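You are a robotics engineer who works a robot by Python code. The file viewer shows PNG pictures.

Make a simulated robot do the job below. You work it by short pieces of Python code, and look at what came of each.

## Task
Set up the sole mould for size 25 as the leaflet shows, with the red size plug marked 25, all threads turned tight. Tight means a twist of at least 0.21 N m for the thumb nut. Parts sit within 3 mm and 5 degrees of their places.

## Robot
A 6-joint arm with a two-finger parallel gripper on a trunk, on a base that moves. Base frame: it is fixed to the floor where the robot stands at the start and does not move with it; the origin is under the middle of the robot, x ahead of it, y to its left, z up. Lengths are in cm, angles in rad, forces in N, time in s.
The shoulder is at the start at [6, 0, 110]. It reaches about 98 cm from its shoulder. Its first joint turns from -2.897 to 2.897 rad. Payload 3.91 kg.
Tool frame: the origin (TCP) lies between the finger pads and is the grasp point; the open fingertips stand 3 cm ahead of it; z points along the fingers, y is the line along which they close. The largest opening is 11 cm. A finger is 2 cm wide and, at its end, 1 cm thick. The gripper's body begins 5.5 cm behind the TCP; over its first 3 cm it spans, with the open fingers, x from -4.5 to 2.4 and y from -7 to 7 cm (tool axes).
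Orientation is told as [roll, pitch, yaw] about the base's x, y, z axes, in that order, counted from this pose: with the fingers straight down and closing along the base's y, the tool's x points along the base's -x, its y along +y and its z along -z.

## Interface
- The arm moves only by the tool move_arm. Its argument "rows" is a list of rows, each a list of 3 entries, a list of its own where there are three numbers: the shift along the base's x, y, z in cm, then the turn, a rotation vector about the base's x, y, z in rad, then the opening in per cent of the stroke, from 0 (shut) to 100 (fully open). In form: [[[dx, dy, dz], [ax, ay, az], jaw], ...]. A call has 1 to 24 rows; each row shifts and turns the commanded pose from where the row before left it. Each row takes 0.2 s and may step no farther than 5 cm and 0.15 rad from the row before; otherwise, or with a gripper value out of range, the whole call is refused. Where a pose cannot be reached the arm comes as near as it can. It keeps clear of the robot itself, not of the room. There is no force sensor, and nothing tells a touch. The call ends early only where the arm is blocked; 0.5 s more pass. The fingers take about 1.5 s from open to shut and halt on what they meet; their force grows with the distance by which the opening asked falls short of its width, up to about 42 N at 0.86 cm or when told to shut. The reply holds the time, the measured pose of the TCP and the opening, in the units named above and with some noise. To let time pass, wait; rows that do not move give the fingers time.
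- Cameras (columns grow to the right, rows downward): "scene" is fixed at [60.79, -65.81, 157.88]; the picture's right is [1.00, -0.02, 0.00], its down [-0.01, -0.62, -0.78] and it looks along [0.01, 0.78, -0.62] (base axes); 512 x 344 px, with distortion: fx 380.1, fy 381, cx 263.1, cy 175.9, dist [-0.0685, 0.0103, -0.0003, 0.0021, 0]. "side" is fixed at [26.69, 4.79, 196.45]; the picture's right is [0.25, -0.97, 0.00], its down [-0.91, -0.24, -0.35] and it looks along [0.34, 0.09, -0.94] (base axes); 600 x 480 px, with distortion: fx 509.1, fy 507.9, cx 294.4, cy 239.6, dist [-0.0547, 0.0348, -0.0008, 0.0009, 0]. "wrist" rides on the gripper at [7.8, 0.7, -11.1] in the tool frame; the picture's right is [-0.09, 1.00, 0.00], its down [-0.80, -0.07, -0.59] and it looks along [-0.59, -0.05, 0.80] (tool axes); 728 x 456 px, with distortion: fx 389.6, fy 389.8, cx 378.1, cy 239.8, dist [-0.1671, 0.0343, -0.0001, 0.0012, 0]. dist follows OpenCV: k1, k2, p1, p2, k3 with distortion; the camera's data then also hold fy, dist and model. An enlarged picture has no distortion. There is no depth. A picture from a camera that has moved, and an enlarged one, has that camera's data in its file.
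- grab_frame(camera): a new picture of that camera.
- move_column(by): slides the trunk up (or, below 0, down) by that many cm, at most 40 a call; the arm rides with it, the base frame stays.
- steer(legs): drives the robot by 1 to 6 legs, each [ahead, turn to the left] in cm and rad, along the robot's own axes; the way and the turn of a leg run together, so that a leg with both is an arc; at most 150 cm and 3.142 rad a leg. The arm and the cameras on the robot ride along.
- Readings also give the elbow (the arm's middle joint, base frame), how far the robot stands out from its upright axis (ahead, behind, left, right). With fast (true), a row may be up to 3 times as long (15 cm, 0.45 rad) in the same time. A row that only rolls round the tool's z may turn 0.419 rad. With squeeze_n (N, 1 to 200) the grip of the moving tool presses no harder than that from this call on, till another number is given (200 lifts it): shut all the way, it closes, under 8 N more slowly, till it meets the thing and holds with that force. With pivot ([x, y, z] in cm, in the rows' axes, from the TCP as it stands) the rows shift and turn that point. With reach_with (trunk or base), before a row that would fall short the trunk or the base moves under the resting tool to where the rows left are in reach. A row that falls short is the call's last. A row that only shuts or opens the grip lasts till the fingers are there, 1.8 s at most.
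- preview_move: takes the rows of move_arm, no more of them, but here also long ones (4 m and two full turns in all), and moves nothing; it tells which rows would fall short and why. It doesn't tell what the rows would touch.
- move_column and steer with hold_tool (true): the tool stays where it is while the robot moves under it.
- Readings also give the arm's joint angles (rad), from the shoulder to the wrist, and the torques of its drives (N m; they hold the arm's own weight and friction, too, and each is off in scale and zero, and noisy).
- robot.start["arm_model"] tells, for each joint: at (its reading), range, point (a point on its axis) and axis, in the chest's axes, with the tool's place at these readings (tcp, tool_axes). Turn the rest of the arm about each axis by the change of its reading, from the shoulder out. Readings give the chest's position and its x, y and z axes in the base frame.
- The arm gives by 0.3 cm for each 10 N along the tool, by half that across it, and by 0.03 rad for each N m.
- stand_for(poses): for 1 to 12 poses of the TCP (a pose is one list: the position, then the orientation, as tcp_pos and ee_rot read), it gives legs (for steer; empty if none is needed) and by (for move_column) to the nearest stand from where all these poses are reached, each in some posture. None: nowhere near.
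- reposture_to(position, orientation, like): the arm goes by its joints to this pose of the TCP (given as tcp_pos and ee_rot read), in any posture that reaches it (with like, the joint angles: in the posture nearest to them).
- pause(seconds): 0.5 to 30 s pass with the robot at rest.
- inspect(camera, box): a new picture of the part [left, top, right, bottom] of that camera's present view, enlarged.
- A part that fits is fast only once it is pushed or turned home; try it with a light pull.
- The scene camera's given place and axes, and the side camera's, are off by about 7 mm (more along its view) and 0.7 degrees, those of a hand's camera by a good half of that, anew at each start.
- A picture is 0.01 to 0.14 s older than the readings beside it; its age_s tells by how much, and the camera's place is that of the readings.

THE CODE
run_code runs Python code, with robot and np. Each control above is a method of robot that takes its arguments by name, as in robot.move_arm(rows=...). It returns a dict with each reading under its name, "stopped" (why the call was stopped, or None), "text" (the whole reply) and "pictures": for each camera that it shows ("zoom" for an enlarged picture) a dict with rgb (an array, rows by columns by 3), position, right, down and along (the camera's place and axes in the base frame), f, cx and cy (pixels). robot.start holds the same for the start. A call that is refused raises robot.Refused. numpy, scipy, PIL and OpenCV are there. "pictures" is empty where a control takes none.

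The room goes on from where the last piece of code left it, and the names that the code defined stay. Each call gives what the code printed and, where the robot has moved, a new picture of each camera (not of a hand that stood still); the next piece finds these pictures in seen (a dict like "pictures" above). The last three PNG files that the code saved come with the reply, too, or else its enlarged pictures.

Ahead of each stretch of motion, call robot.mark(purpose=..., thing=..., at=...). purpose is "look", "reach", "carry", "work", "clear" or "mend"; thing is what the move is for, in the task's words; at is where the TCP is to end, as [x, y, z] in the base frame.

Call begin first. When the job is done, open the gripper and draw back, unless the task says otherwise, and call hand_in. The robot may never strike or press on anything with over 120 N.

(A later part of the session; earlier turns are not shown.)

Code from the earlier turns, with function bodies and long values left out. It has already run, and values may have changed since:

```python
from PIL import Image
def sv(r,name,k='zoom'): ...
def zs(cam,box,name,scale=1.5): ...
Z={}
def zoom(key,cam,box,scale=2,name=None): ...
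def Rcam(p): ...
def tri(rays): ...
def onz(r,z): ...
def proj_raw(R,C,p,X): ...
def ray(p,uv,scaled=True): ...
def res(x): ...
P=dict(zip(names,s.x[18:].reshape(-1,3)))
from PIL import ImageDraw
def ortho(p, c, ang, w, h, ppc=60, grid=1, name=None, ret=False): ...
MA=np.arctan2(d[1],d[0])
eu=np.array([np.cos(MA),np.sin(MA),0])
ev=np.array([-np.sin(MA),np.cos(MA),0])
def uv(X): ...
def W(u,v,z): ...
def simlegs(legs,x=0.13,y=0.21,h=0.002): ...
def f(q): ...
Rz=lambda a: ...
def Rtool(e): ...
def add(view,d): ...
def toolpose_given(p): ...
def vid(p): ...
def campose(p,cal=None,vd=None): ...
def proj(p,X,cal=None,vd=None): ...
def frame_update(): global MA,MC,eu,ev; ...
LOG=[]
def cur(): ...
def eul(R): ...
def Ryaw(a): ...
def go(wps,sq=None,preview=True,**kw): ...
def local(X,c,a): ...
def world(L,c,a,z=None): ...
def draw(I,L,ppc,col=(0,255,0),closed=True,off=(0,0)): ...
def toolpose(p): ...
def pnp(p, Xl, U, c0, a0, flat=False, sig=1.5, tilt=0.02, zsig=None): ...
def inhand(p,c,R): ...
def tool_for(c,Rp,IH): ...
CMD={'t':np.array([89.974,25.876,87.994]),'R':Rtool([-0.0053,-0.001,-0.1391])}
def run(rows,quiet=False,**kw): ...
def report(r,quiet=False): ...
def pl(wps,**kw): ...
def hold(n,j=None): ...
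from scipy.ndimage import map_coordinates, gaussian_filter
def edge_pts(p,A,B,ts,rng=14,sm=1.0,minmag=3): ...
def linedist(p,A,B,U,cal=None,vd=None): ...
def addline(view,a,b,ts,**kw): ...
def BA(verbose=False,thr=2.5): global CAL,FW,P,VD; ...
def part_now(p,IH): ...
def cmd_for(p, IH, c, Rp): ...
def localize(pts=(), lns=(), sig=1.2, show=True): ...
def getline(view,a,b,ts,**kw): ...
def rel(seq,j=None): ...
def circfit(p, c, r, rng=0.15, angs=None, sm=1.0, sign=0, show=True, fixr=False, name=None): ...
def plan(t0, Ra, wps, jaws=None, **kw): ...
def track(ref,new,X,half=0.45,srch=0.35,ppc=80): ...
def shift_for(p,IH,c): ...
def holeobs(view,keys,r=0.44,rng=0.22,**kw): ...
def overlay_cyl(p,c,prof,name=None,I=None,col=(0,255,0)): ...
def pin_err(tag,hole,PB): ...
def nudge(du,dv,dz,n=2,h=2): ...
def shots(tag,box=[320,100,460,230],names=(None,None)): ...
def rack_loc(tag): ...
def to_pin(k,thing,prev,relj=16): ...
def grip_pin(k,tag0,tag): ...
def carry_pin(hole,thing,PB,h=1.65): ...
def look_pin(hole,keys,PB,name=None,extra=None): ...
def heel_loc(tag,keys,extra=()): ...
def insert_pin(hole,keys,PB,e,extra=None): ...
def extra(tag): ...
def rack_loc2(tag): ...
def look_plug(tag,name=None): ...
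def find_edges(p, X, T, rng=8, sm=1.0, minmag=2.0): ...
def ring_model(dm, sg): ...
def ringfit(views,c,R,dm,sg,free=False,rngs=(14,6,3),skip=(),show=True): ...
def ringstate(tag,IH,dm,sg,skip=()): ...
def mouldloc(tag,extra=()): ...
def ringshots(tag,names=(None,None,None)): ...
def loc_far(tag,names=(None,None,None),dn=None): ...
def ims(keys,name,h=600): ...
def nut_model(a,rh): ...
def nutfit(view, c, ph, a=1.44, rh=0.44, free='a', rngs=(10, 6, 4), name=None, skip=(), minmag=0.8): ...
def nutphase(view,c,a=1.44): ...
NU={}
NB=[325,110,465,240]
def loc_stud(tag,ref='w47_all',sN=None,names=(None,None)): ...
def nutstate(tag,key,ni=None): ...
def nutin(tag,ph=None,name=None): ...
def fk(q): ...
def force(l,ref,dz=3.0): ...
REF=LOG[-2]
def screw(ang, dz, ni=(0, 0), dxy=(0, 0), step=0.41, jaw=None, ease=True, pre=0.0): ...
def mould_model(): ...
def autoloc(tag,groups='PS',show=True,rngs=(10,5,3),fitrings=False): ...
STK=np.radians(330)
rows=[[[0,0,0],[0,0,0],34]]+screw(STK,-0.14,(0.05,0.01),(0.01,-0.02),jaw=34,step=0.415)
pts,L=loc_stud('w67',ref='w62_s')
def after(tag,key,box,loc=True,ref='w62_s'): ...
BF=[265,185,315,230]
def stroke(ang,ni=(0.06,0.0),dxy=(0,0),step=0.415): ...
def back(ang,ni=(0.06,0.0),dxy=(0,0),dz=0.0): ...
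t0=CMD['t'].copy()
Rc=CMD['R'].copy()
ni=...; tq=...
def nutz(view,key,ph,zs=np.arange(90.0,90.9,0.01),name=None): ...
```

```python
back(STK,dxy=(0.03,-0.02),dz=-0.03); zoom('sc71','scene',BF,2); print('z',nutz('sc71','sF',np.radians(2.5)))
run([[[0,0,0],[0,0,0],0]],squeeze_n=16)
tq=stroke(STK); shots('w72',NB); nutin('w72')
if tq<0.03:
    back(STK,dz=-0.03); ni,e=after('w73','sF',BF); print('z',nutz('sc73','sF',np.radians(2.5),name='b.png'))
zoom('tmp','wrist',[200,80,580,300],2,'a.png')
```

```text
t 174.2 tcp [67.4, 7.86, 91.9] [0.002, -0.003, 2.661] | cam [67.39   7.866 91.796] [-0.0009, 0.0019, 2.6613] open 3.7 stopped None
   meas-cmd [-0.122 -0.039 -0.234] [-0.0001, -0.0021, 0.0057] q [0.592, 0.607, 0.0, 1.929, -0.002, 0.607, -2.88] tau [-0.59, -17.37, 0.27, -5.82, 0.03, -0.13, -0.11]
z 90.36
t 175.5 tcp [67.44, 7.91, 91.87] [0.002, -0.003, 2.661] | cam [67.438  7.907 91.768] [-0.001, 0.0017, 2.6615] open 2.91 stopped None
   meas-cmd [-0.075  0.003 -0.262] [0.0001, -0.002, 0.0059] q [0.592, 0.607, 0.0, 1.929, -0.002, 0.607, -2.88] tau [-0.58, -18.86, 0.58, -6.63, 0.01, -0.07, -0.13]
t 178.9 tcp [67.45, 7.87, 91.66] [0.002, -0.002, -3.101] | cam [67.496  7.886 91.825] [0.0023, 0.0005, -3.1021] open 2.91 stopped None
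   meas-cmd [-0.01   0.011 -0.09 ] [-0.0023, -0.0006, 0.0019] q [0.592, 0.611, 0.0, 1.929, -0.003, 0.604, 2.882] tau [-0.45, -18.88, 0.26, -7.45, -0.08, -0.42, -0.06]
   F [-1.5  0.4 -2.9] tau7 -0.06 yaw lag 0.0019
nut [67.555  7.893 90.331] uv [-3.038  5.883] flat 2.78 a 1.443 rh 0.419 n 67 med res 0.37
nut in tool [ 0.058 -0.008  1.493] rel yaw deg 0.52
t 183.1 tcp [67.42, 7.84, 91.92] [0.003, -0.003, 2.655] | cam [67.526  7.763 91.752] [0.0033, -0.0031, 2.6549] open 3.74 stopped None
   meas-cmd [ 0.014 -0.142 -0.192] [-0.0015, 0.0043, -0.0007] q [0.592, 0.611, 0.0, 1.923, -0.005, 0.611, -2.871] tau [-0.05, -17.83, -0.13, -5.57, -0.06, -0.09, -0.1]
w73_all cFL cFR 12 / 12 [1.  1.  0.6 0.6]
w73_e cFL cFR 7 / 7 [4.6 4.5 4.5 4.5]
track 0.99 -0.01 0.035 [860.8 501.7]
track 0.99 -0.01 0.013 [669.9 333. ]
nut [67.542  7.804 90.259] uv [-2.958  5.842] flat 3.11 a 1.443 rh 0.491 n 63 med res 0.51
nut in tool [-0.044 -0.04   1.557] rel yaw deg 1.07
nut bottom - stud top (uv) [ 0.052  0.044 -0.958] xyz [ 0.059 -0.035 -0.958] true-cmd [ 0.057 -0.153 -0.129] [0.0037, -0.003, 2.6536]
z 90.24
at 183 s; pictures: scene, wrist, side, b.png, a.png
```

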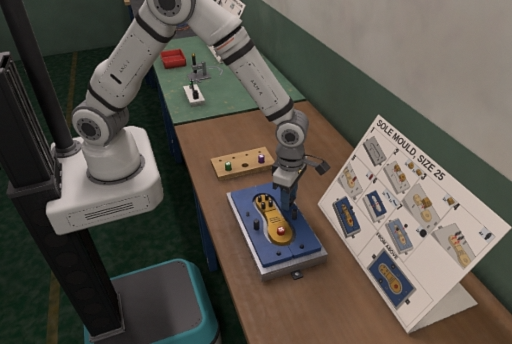

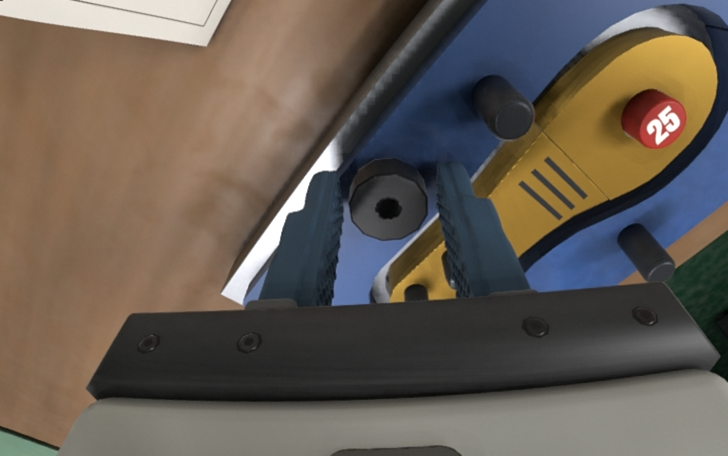

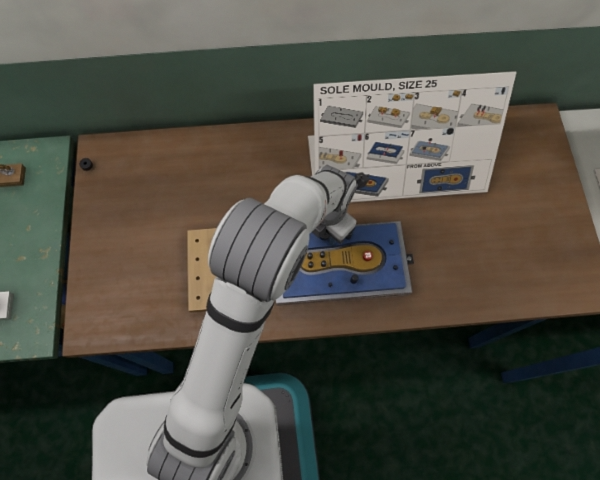

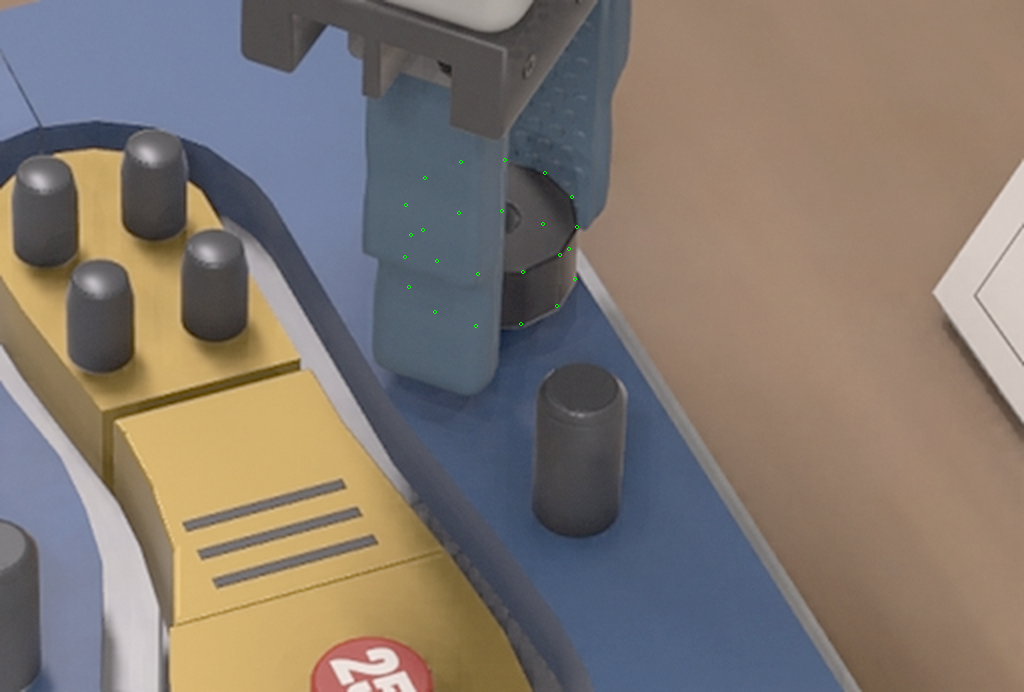

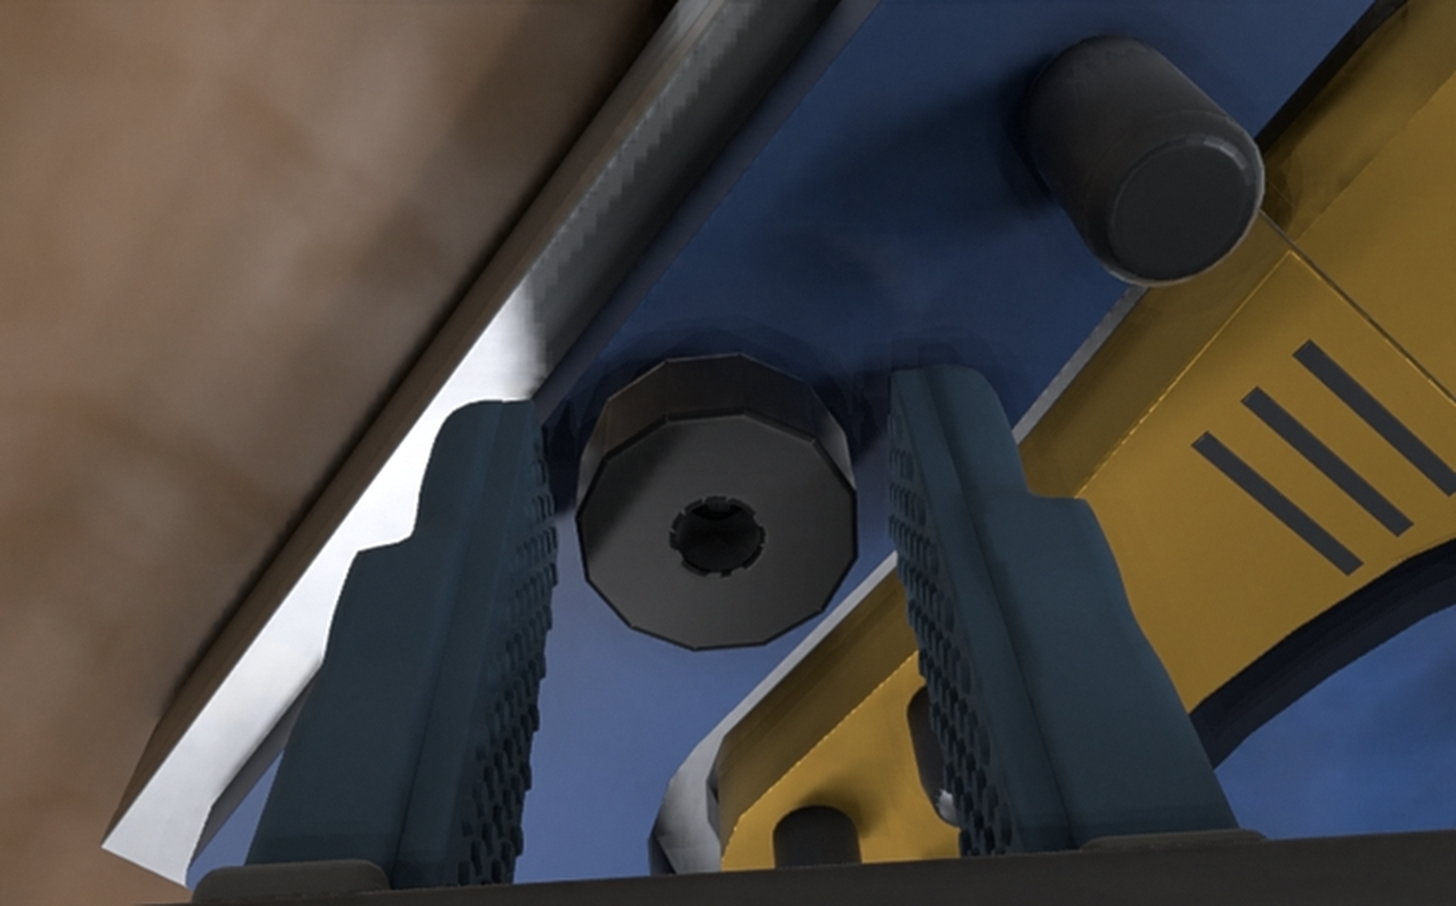

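```python
def stroke(ang,ni=(0.03,0.0),dxy=(0,0),step=0.415,sq=16):
    run(screw(-ang,0.125*ang/(2*np.pi),ni,dxy,step=step,jaw=0),squeeze_n=sq,quiet=True); l=LOG[-1]
    print('t',l[0],'q7',l[5][6],'F',force(l,REF)[0].round(1),'tau7',l[6][6],'yaw lag',l[9][2].round(4),'open',l[7]); return l[6][6]
run([[[0,0,0],[0,0,0],0]],squeeze_n=16)
done=0
for a in (2.46,0.82,0.82,0.82,0.82):
    tq=stroke(a); done+=a
    shots('w74',NB); ni=nutin('w74')
    if tq>0.02 or LOG[-1][7]>2.96: break
print(done)
zoom('tmp','wrist',[200,80,580,300],2,'a.png'); zoom('sc74','scene',BF,2,'b.png')
```

```text
t 184.1 tcp [67.45, 7.86, 91.9] [0.006, -0.005, 2.66] | cam [67.526  7.769 91.811] [0.0047, -0.0031, 2.658] open 2.81 stopped None
   meas-cmd [ 0.014 -0.136 -0.133] [-0.0027, 0.0049, 0.0024] q [0.592, 0.613, 0.0, 1.922, -0.005, 0.613, -2.876] tau [1.47, -17.31, 0.57, -6.05, -0.25, -0.15, -0.18]
t 186.0 q7 -0.433 F [-2.3  1.1 -3.4] tau7 0.22 yaw lag 0.0084 open 2.89
nut [67.427  7.861 90.303] uv [-3.049  5.752] flat 16.01 a 1.443 rh 0.418 n 64 med res 0.3
nut in tool [ 0.038 -0.006  1.549] rel yaw deg 4.32
2.46
at 186 s; pictures: scene, wrist, side, a.png, b.png
```

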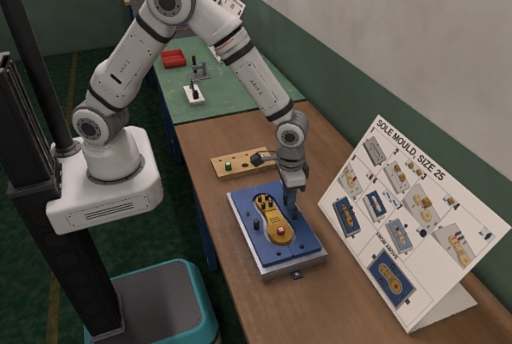

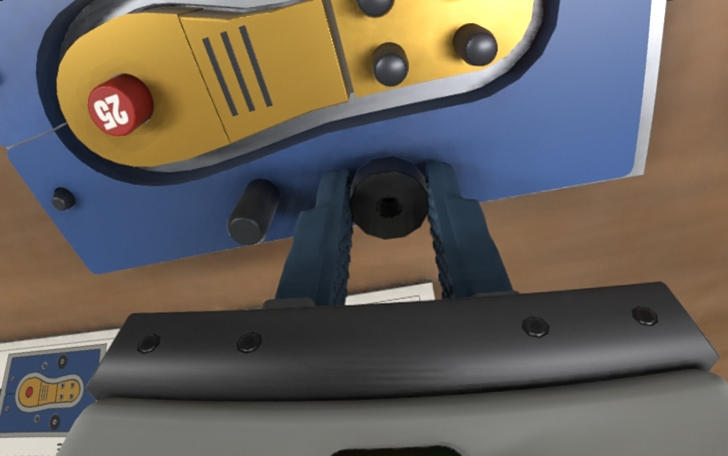

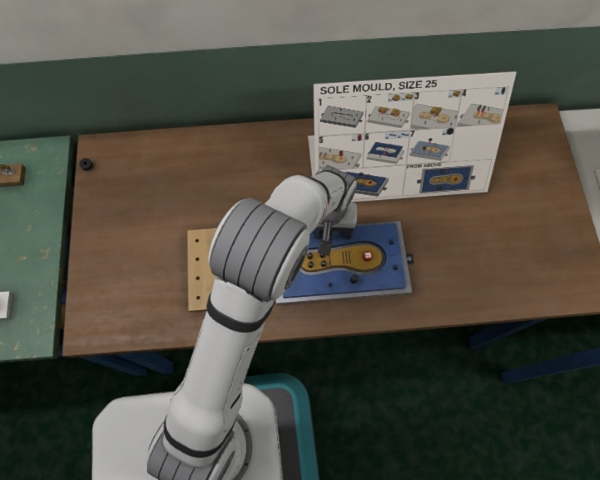

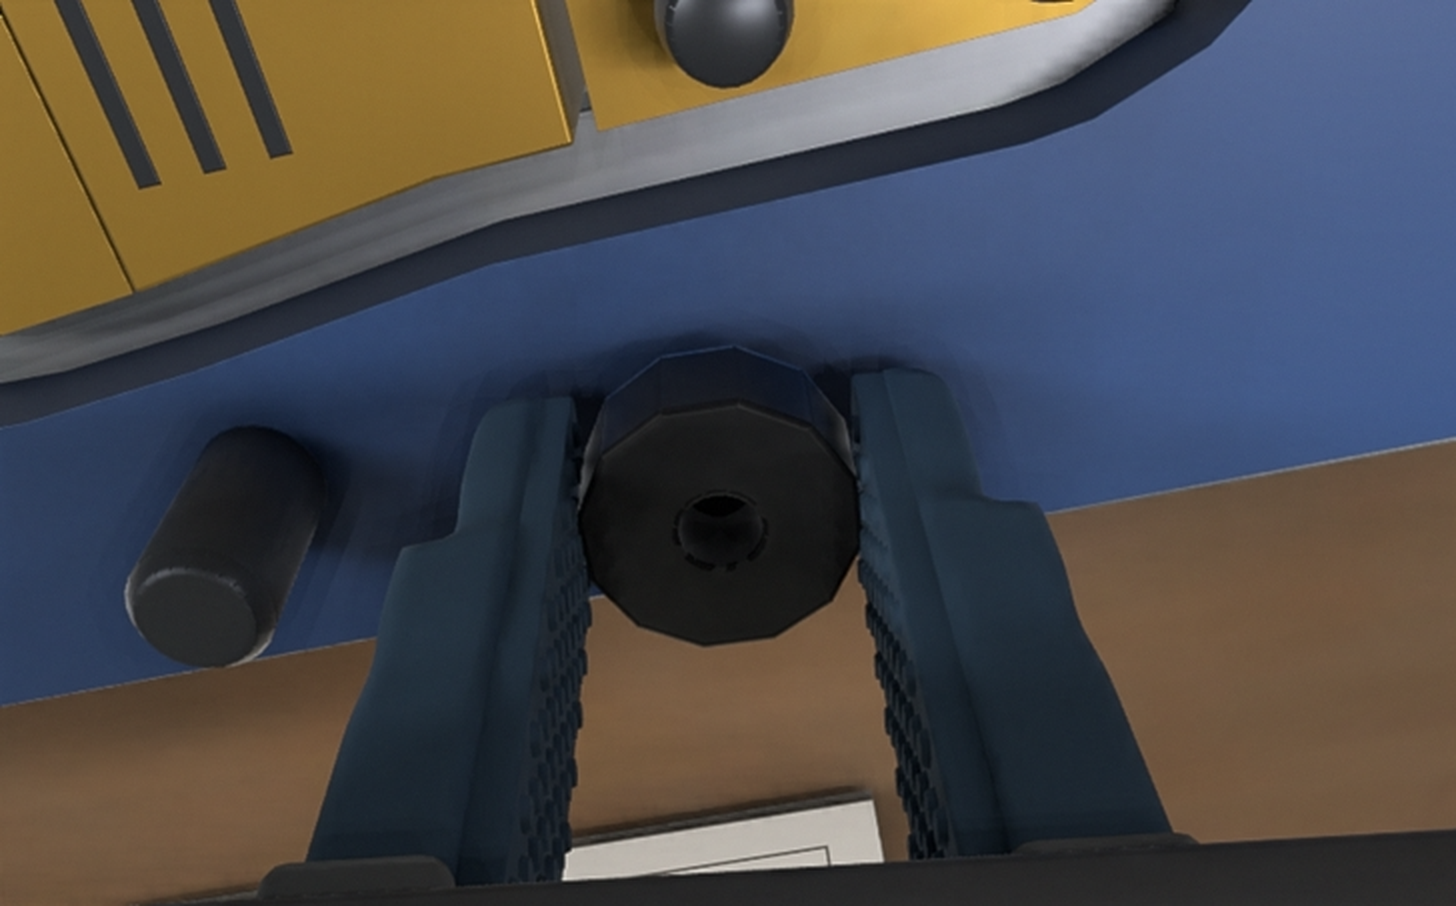

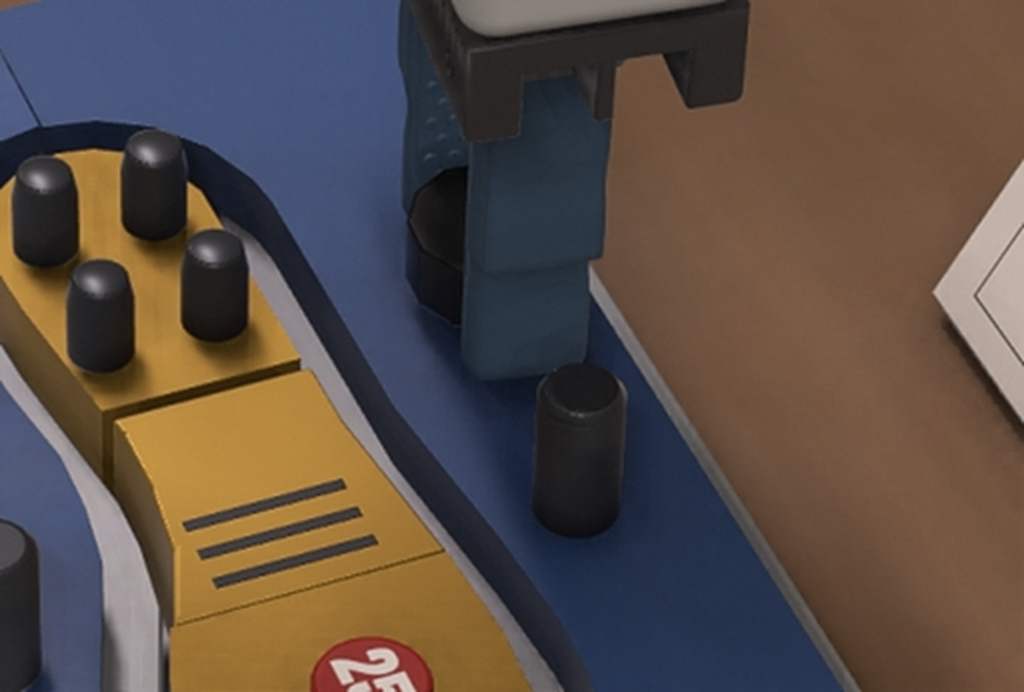

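```python
for i in range(3):
    tq=stroke(0.06,sq=22)
    shots('w75',NB); ni=nutin('w75',ph=eul(CMD['R'])[2]+np.radians(5))
    if tq>0.28: break
zoom('tmp','wrist',[300,130,480,250],2,'a.png'); zoom('sc75','scene',[275,188,303,216],2,'b.png')
```

```text
t 186.7 q7 -0.375 F [-1.7  2.4 -1.7] tau7 0.3 yaw lag 0.0087 open 2.89
nut [67.429  7.967 90.102] uv [-3.149  5.788] flat 14.79 a 1.443 rh 0.435 n 68 med res 0.51
nut in tool [-0.003 -0.005  1.645] rel yaw deg 6.52
at 187 s; pictures: scene, wrist, side, a.png, b.png
```

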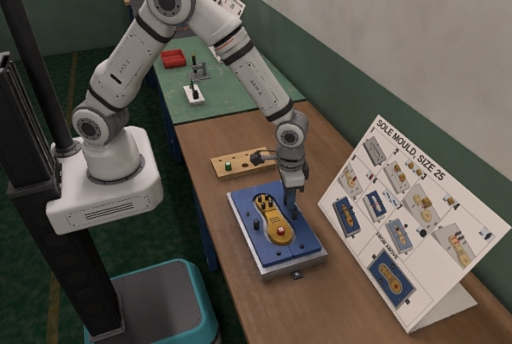

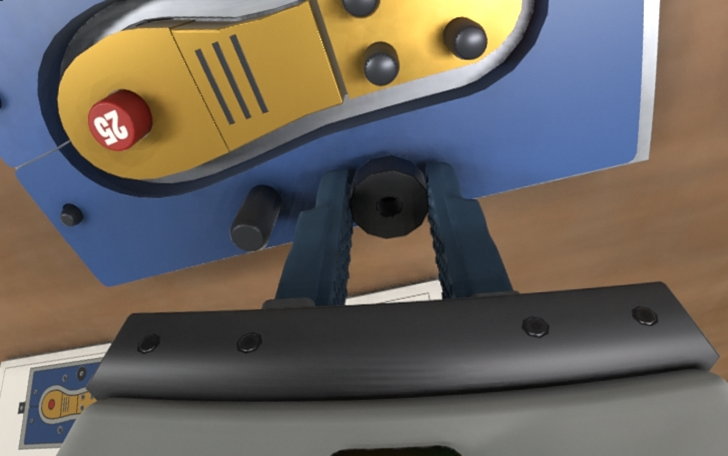

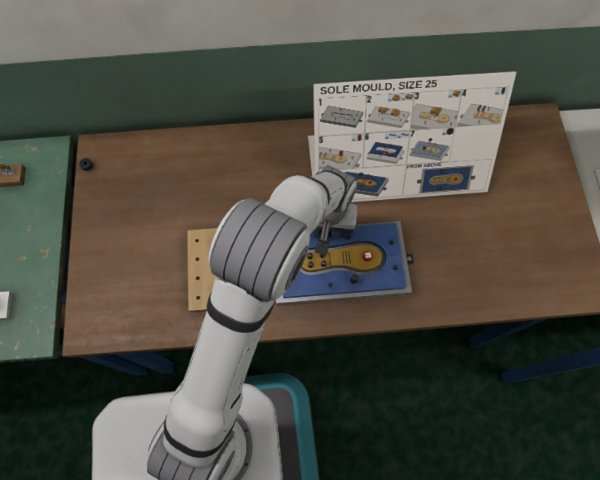

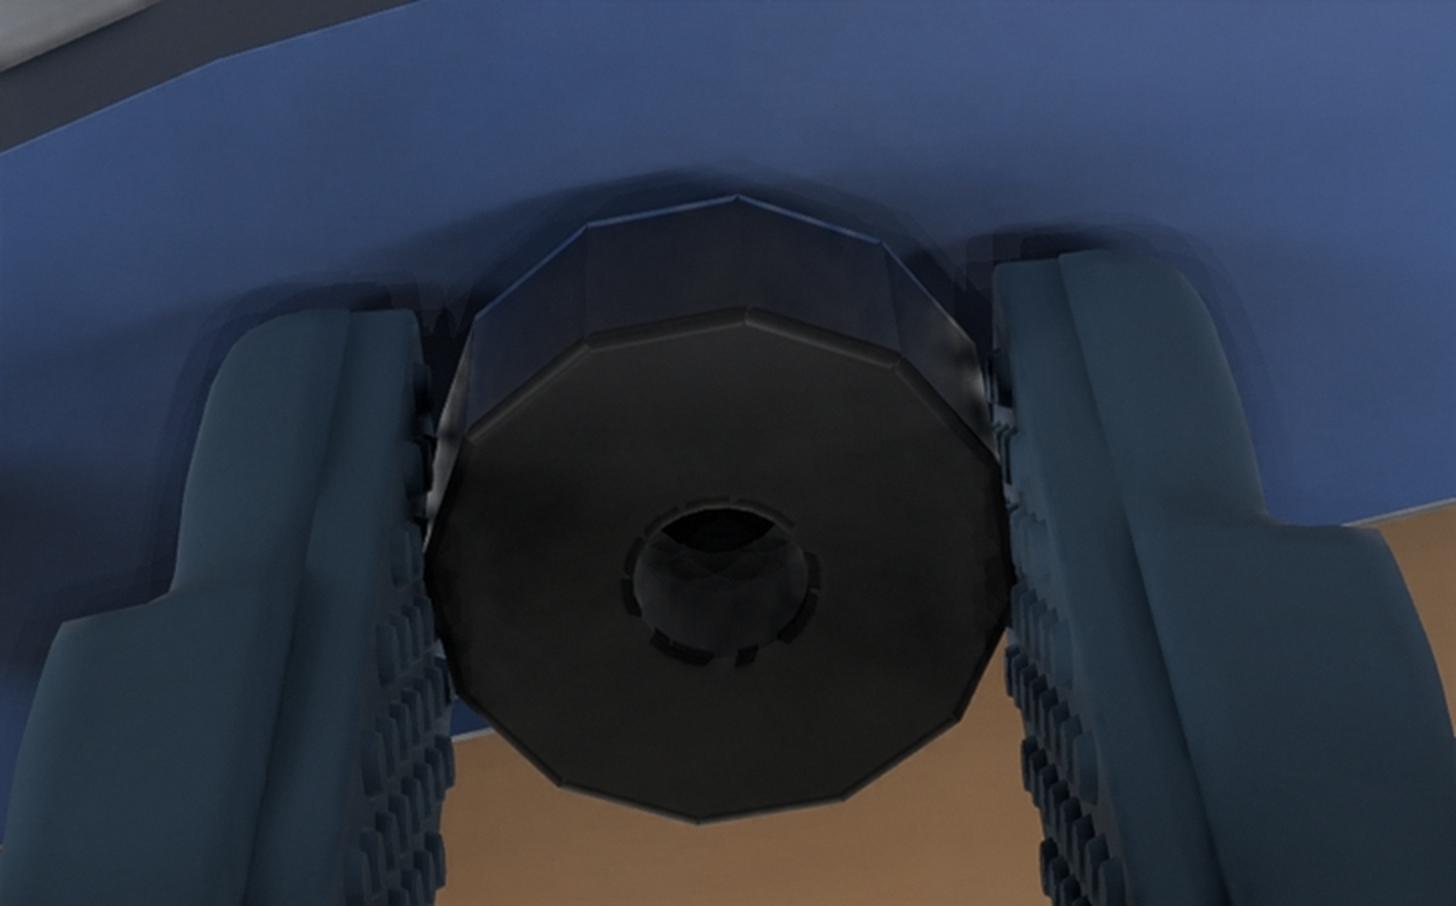

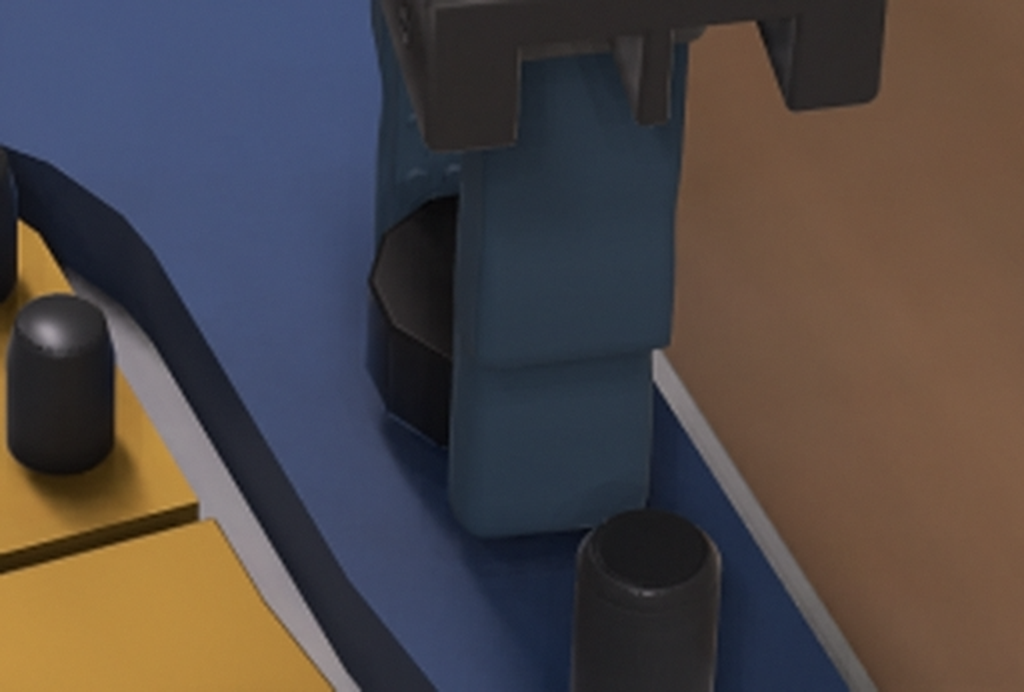

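```python
zoom('sdL','side',[0,100,160,228],1.2,'a.png'); zoom('scL','scene',[240,55,320,120],1.2,'b.png')
I=ortho(Z['sdL'],W(-64,30,83.9),MA,36,28,25,grid=2,name='c.png')
```

```text
at 187 s; pictures: a.png, b.png, c.png
```

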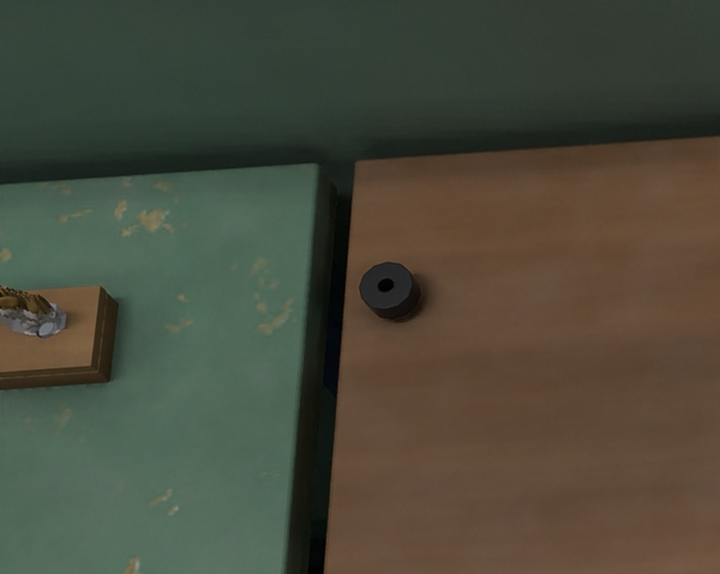

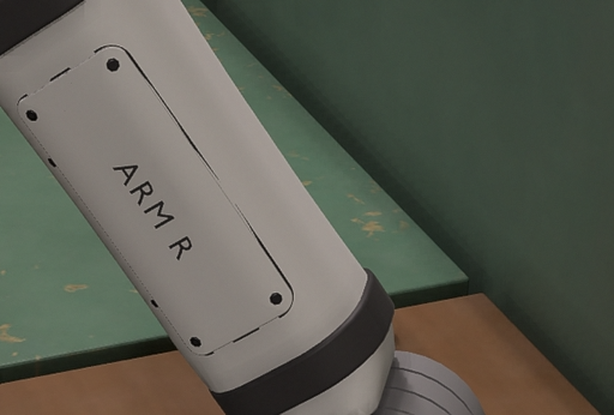

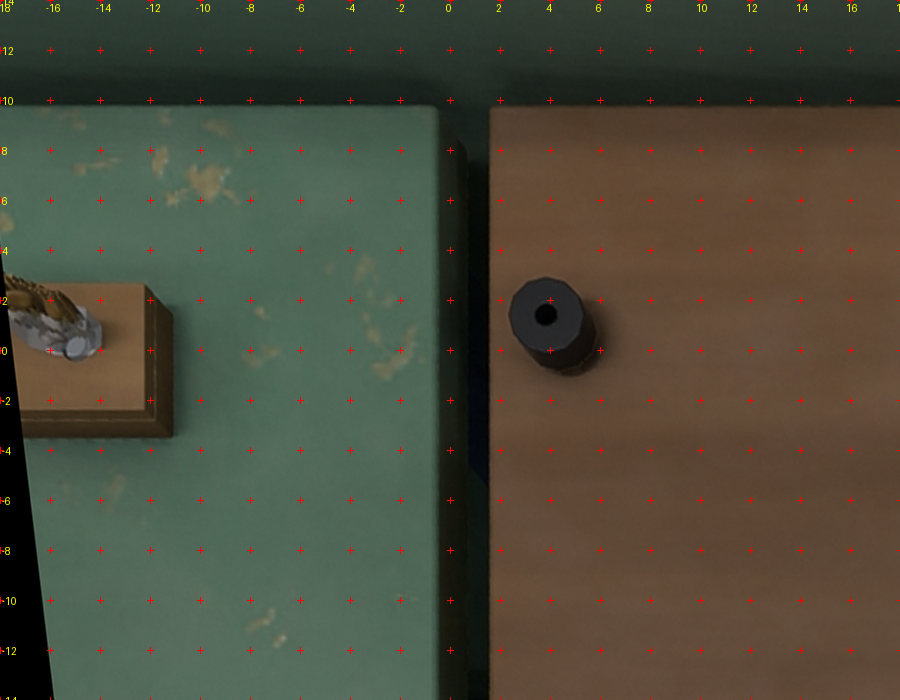

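```python
t0=CMD['t'].copy();Rc=CMD['R'].copy()
robot.mark(purpose='clear',thing='first thumb nut',at=(t0+[0,0,4.3]).round(2).tolist())
run([[[0,0,0],[0,0,0],38]],quiet=True,squeeze_n=16)
cN2=NU['n2d'][0]; RN=Ryaw(np.radians(34.4)); off=np.array([-0.1,-0.05,-0.05])
tN=np.r_[cN2[:2],88.3]-off
wps=[(t0+[0,0,4.4],Rc),(np.r_[tN[:2],93.8],RN),(tN,RN)]
rows=pl(wps,v=4.5,blend=2.5,ramp=2.5)
tt=CMD['t'].copy()
for r_ in rows: tt=tt+r_[0]
print(len(rows),robot.preview_move(rows=rows)['text'])
robot.mark(purpose='reach',thing='second thumb nut',at=np.r_[cN2[:2],87.45].round(2).tolist())
run(rows+hold(1))
shots('w76',NB,('a.png',None))
zoom('sc76','scene',BF,2,'b.png')
ch,_=circfit(Z['w76_p'],cN2,0.44,rng=0.35,sm=2)
n=nutfit('w76_p',ch,NU['n2d'][1],a=1.443,rh=0.47,free='z',name='c.png',rngs=(20,12,6,4))
t,R=toolpose(Z['w76_p']); ni=R.T@(n[0]-t); print('in tool',ni,np.degrees(eul(R)[2]))
print('nut1 top z',nutz('sc76','sF',np.radians(14.8)))
ch,_=circfit(Z['sc76'],np.r_[P['sF'][:2],90.18],0.44,rng=0.15); nutfit('sc76',ch,np.radians(14.8),free='a',rngs=(5,4,3),minmag=0.3)
```

```text
18 every row is in reach
t 191.6 tcp [72.21, 69.21, 88.21] [-0.001, 0.003, 0.602] | cam [72.089 69.195 88.257] [0.0007, 0.0055, 0.6046] open 4.19 stopped None
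   meas-cmd [-0.109  0.037 -0.094] [-0.0026, 0.0049, 0.0042] q [-0.382, 1.194, 0.0, 0.822, 0.0, 1.129, 0.148] tau [-0.2, -26.6, 0.3, -8.05, -0.01, -0.14, -0.11]
circle [71.997 69.245 85.802] uv [-59.517  30.253] r 0.442 inl 47 / 72
nut [71.97  69.228 85.813] uv [-59.51   30.221] flat 4.13 a 1.443 rh 0.429 n 59 med res 0.52
in tool [0.066 0.093 2.444] 34.63864931157517
nut1 top z 90.19
circle [67.476  7.823 90.18 ] uv [-2.998  5.786] r 0.437 inl 42 / 72
nut [67.481  7.83  90.18 ] uv [-3.002  5.793] flat 15.56 a 1.439 rh 0.435 n 71 med res 0.24
at 192 s; pictures: scene, wrist, side, a.png, b.png, c.png
```

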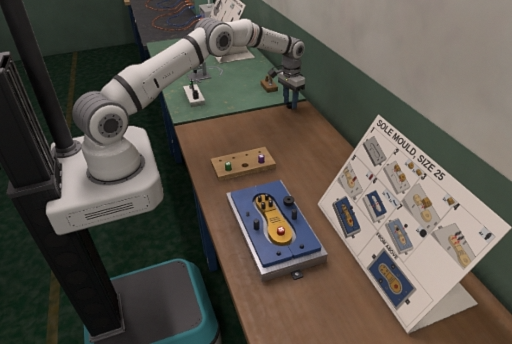

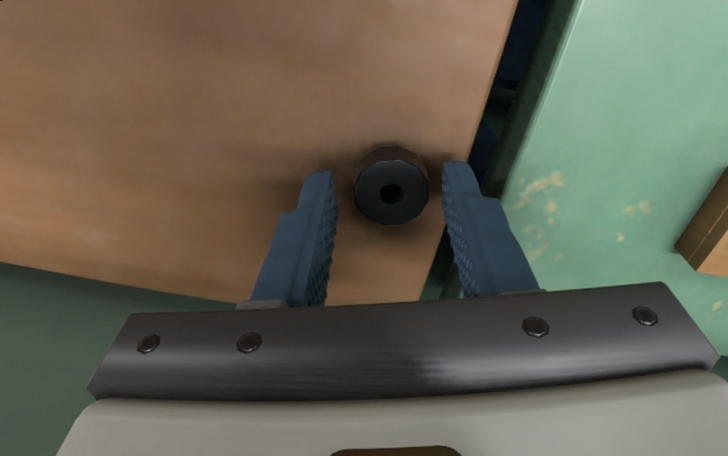

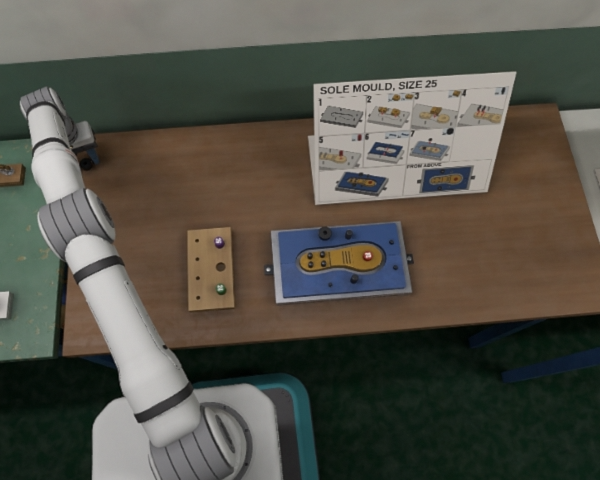

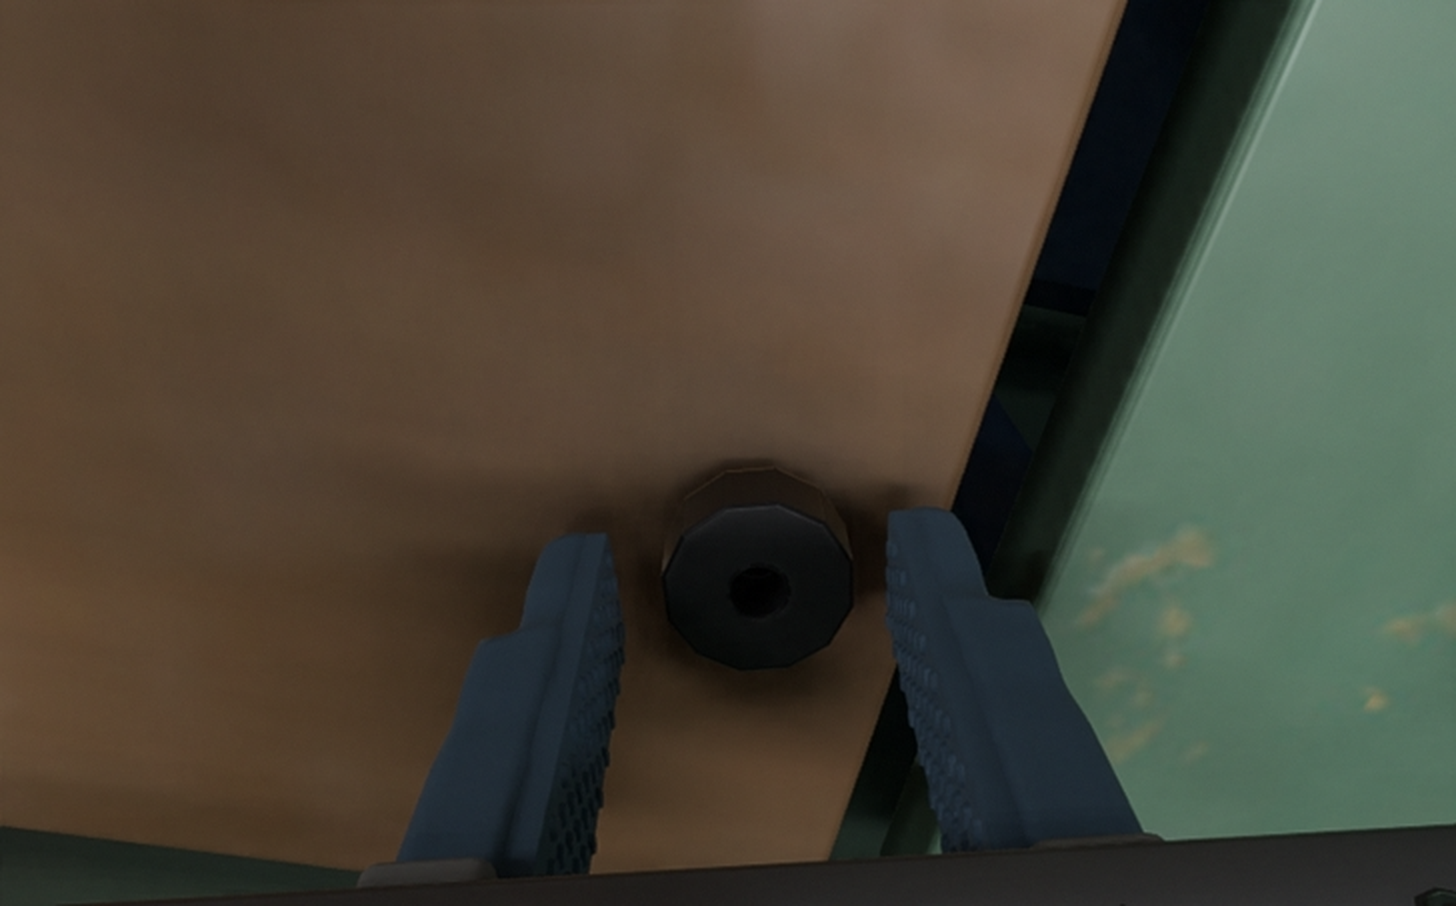

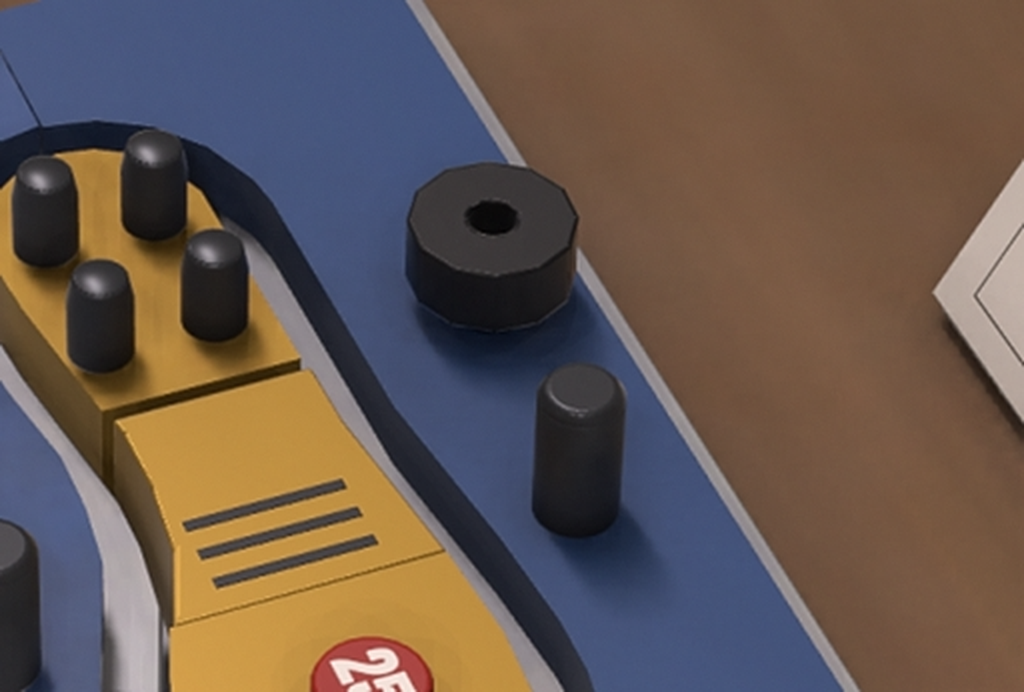

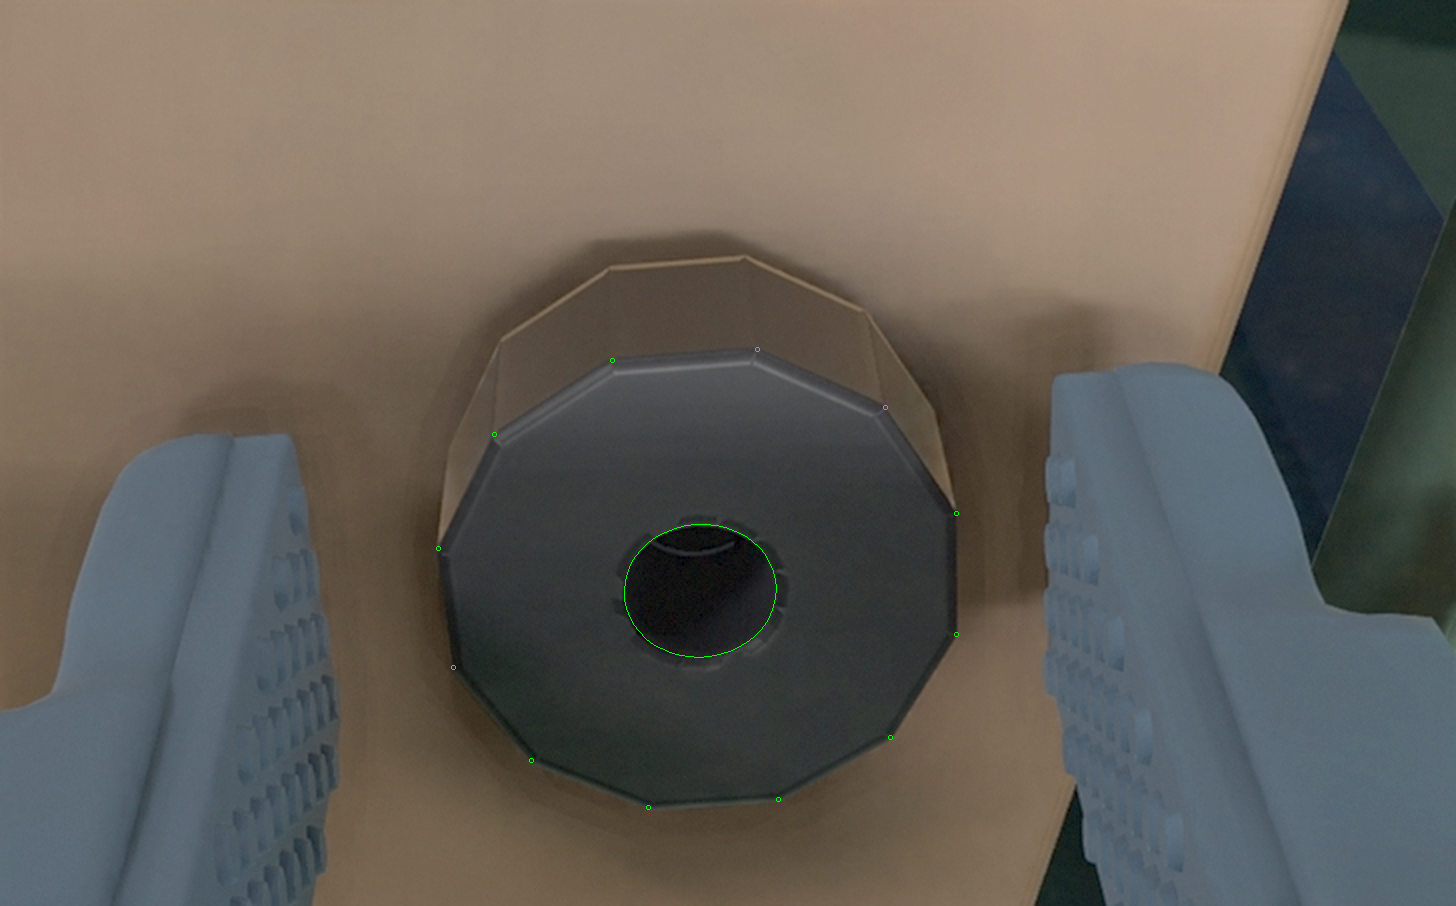

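```python
t0=CMD['t'].copy();Rc=CMD['R'].copy()
d=Rc@np.array([0.05,0.08,0.85])
run(rel([(t0+d*[0.7,0.7,0.55],Rc),(t0+d,Rc)])+hold(1)+[[[0,0,0],[0,0,0],0]],squeeze_n=16)
shots('w77',NB,(None,'c.png')); NI=nutin('w77')
assert 2.7<LOG[-1][7]<3.0 and abs(NI[0])<0.25 and abs(NI[2]-1.58)<0.25
YS=0.372-0.747+2.88; RS=Ryaw(YS); off=np.array([0.08,-0.1,-0.05])
t0=CMD['t'].copy();Rc=CMD['R'].copy()
hov=np.r_[P['sN'][:2]-(RS@NI)[:2],95.4]-off
wps=[(t0+[0,0,5.5],Rc),(np.r_[hov[:2],96.6]-3.0*eu+2.0*ev,Ryaw(YS-0.04)),(hov,RS)]
rows=pl(wps,v=4.2,blend=3.5,ramp=3.0)
tt=CMD['t'].copy()
for r_ in rows: tt=tt+r_[0]; print(uv(tt).round(1),round(r_[1][2],3),end='; ')
pv=robot.preview_move(rows=rows)['text']; print(pv); assert 'every row' in pv
robot.mark(purpose='carry',thing='second thumb nut',at=np.r_[P['sN'][:2],92.3].round(2).tolist())
run(rows+hold(1))
zoom('w78_full','wrist',[0,0,728,456],2,'a.png')
shots('w78',NB,(None,'b.png')); ni=nutin('w78'); e=nutstate('w78','sN',ni)
```

```text
t 194.0 tcp [72.18, 69.28, 87.43] [-0.001, 0.003, 0.602] | cam [72.01  69.218 87.29 ] [-0.0006, 0.0052, 0.602] open 2.8 stopped None
   meas-cmd [-0.102  0.022 -0.211] [-0.0035, 0.004, 0.0016] q [-0.382, 1.206, 0.0, 0.819, 0.0, 1.121, 0.15] tau [-0.52, -26.16, 0.23, -8.47, -0.07, 0.08, -0.11]
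nut [72.02  69.208 85.469] uv [-59.475  30.262] flat 4.03 a 1.443 rh 0.456 n 59 med res 0.61
nut in tool [-0.012 -0.013  1.821] rel yaw deg -0.46
[-59.4  30.3  88.2] 0.0; [-59.4  30.3  90.2] 0.0; [-58.1  29.5  92.8] 0.047; [-54.8  27.4  93.3] 0.115; [-51.4  25.2  93.5] 0.117; [-48.1  23.1  93.8] 0.117; [-44.8  20.9  94. ] 0.117; [-41.4  18.8  94.2] 0.117; [-38.1  16.7  94.4] 0.117; [-34.7  14.5  94.7] 0.117; [-31.4  12.4  94.9] 0.117; [-28.1  10.2  95.1] 0.117; [-24.7   8.1  95.3] 0.117; [-21.4   5.9  95.6] 0.117; [-18.    3.8  95.8] 0.117; [-14.7   1.7  96. ] 0.117; [-11.3  -0.5  96.2] 0.117; [-8.  -2.6 96.4] 0.116; [-5.2 -4.4 96.2] 0.076; [-3.6 -5.5 95.7] 0.023; [-3.1 -5.8 95.4] 0.007; every row is in reach
t 198.5 tcp [56.58, 3.84, 95.39] [0.002, 0.002, 2.509] | cam [56.521  3.866 95.439] [0.0014, 0.0025, 2.5097] open 2.8 stopped None
   meas-cmd [ 0.066 -0.253 -0.01 ] [-0.0026, -0.0012, 0.0048] q [0.745, 0.384, 0.0, 2.217, -0.003, 0.539, -2.88] tau [-0.86, -13.87, 0.51, -5.23, -0.11, -0.12, -0.09]
nut [56.526  3.875 93.643] uv [-2.87  -5.853] flat 23.31 a 1.443 rh 0.471 n 58 med res 0.42
nut in tool [-0.006 -0.013  1.796] rel yaw deg -0.49
nut bottom - stud top (uv) [ 0.155 -0.059  2.405] xyz [-0.005 -0.166  2.405] true-cmd [ 0.066 -0.253 -0.01 ] [0.0014, 0.0025, 2.5097]
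at 198 s; pictures: scene, wrist, side, c.png, a.png, b.png
```

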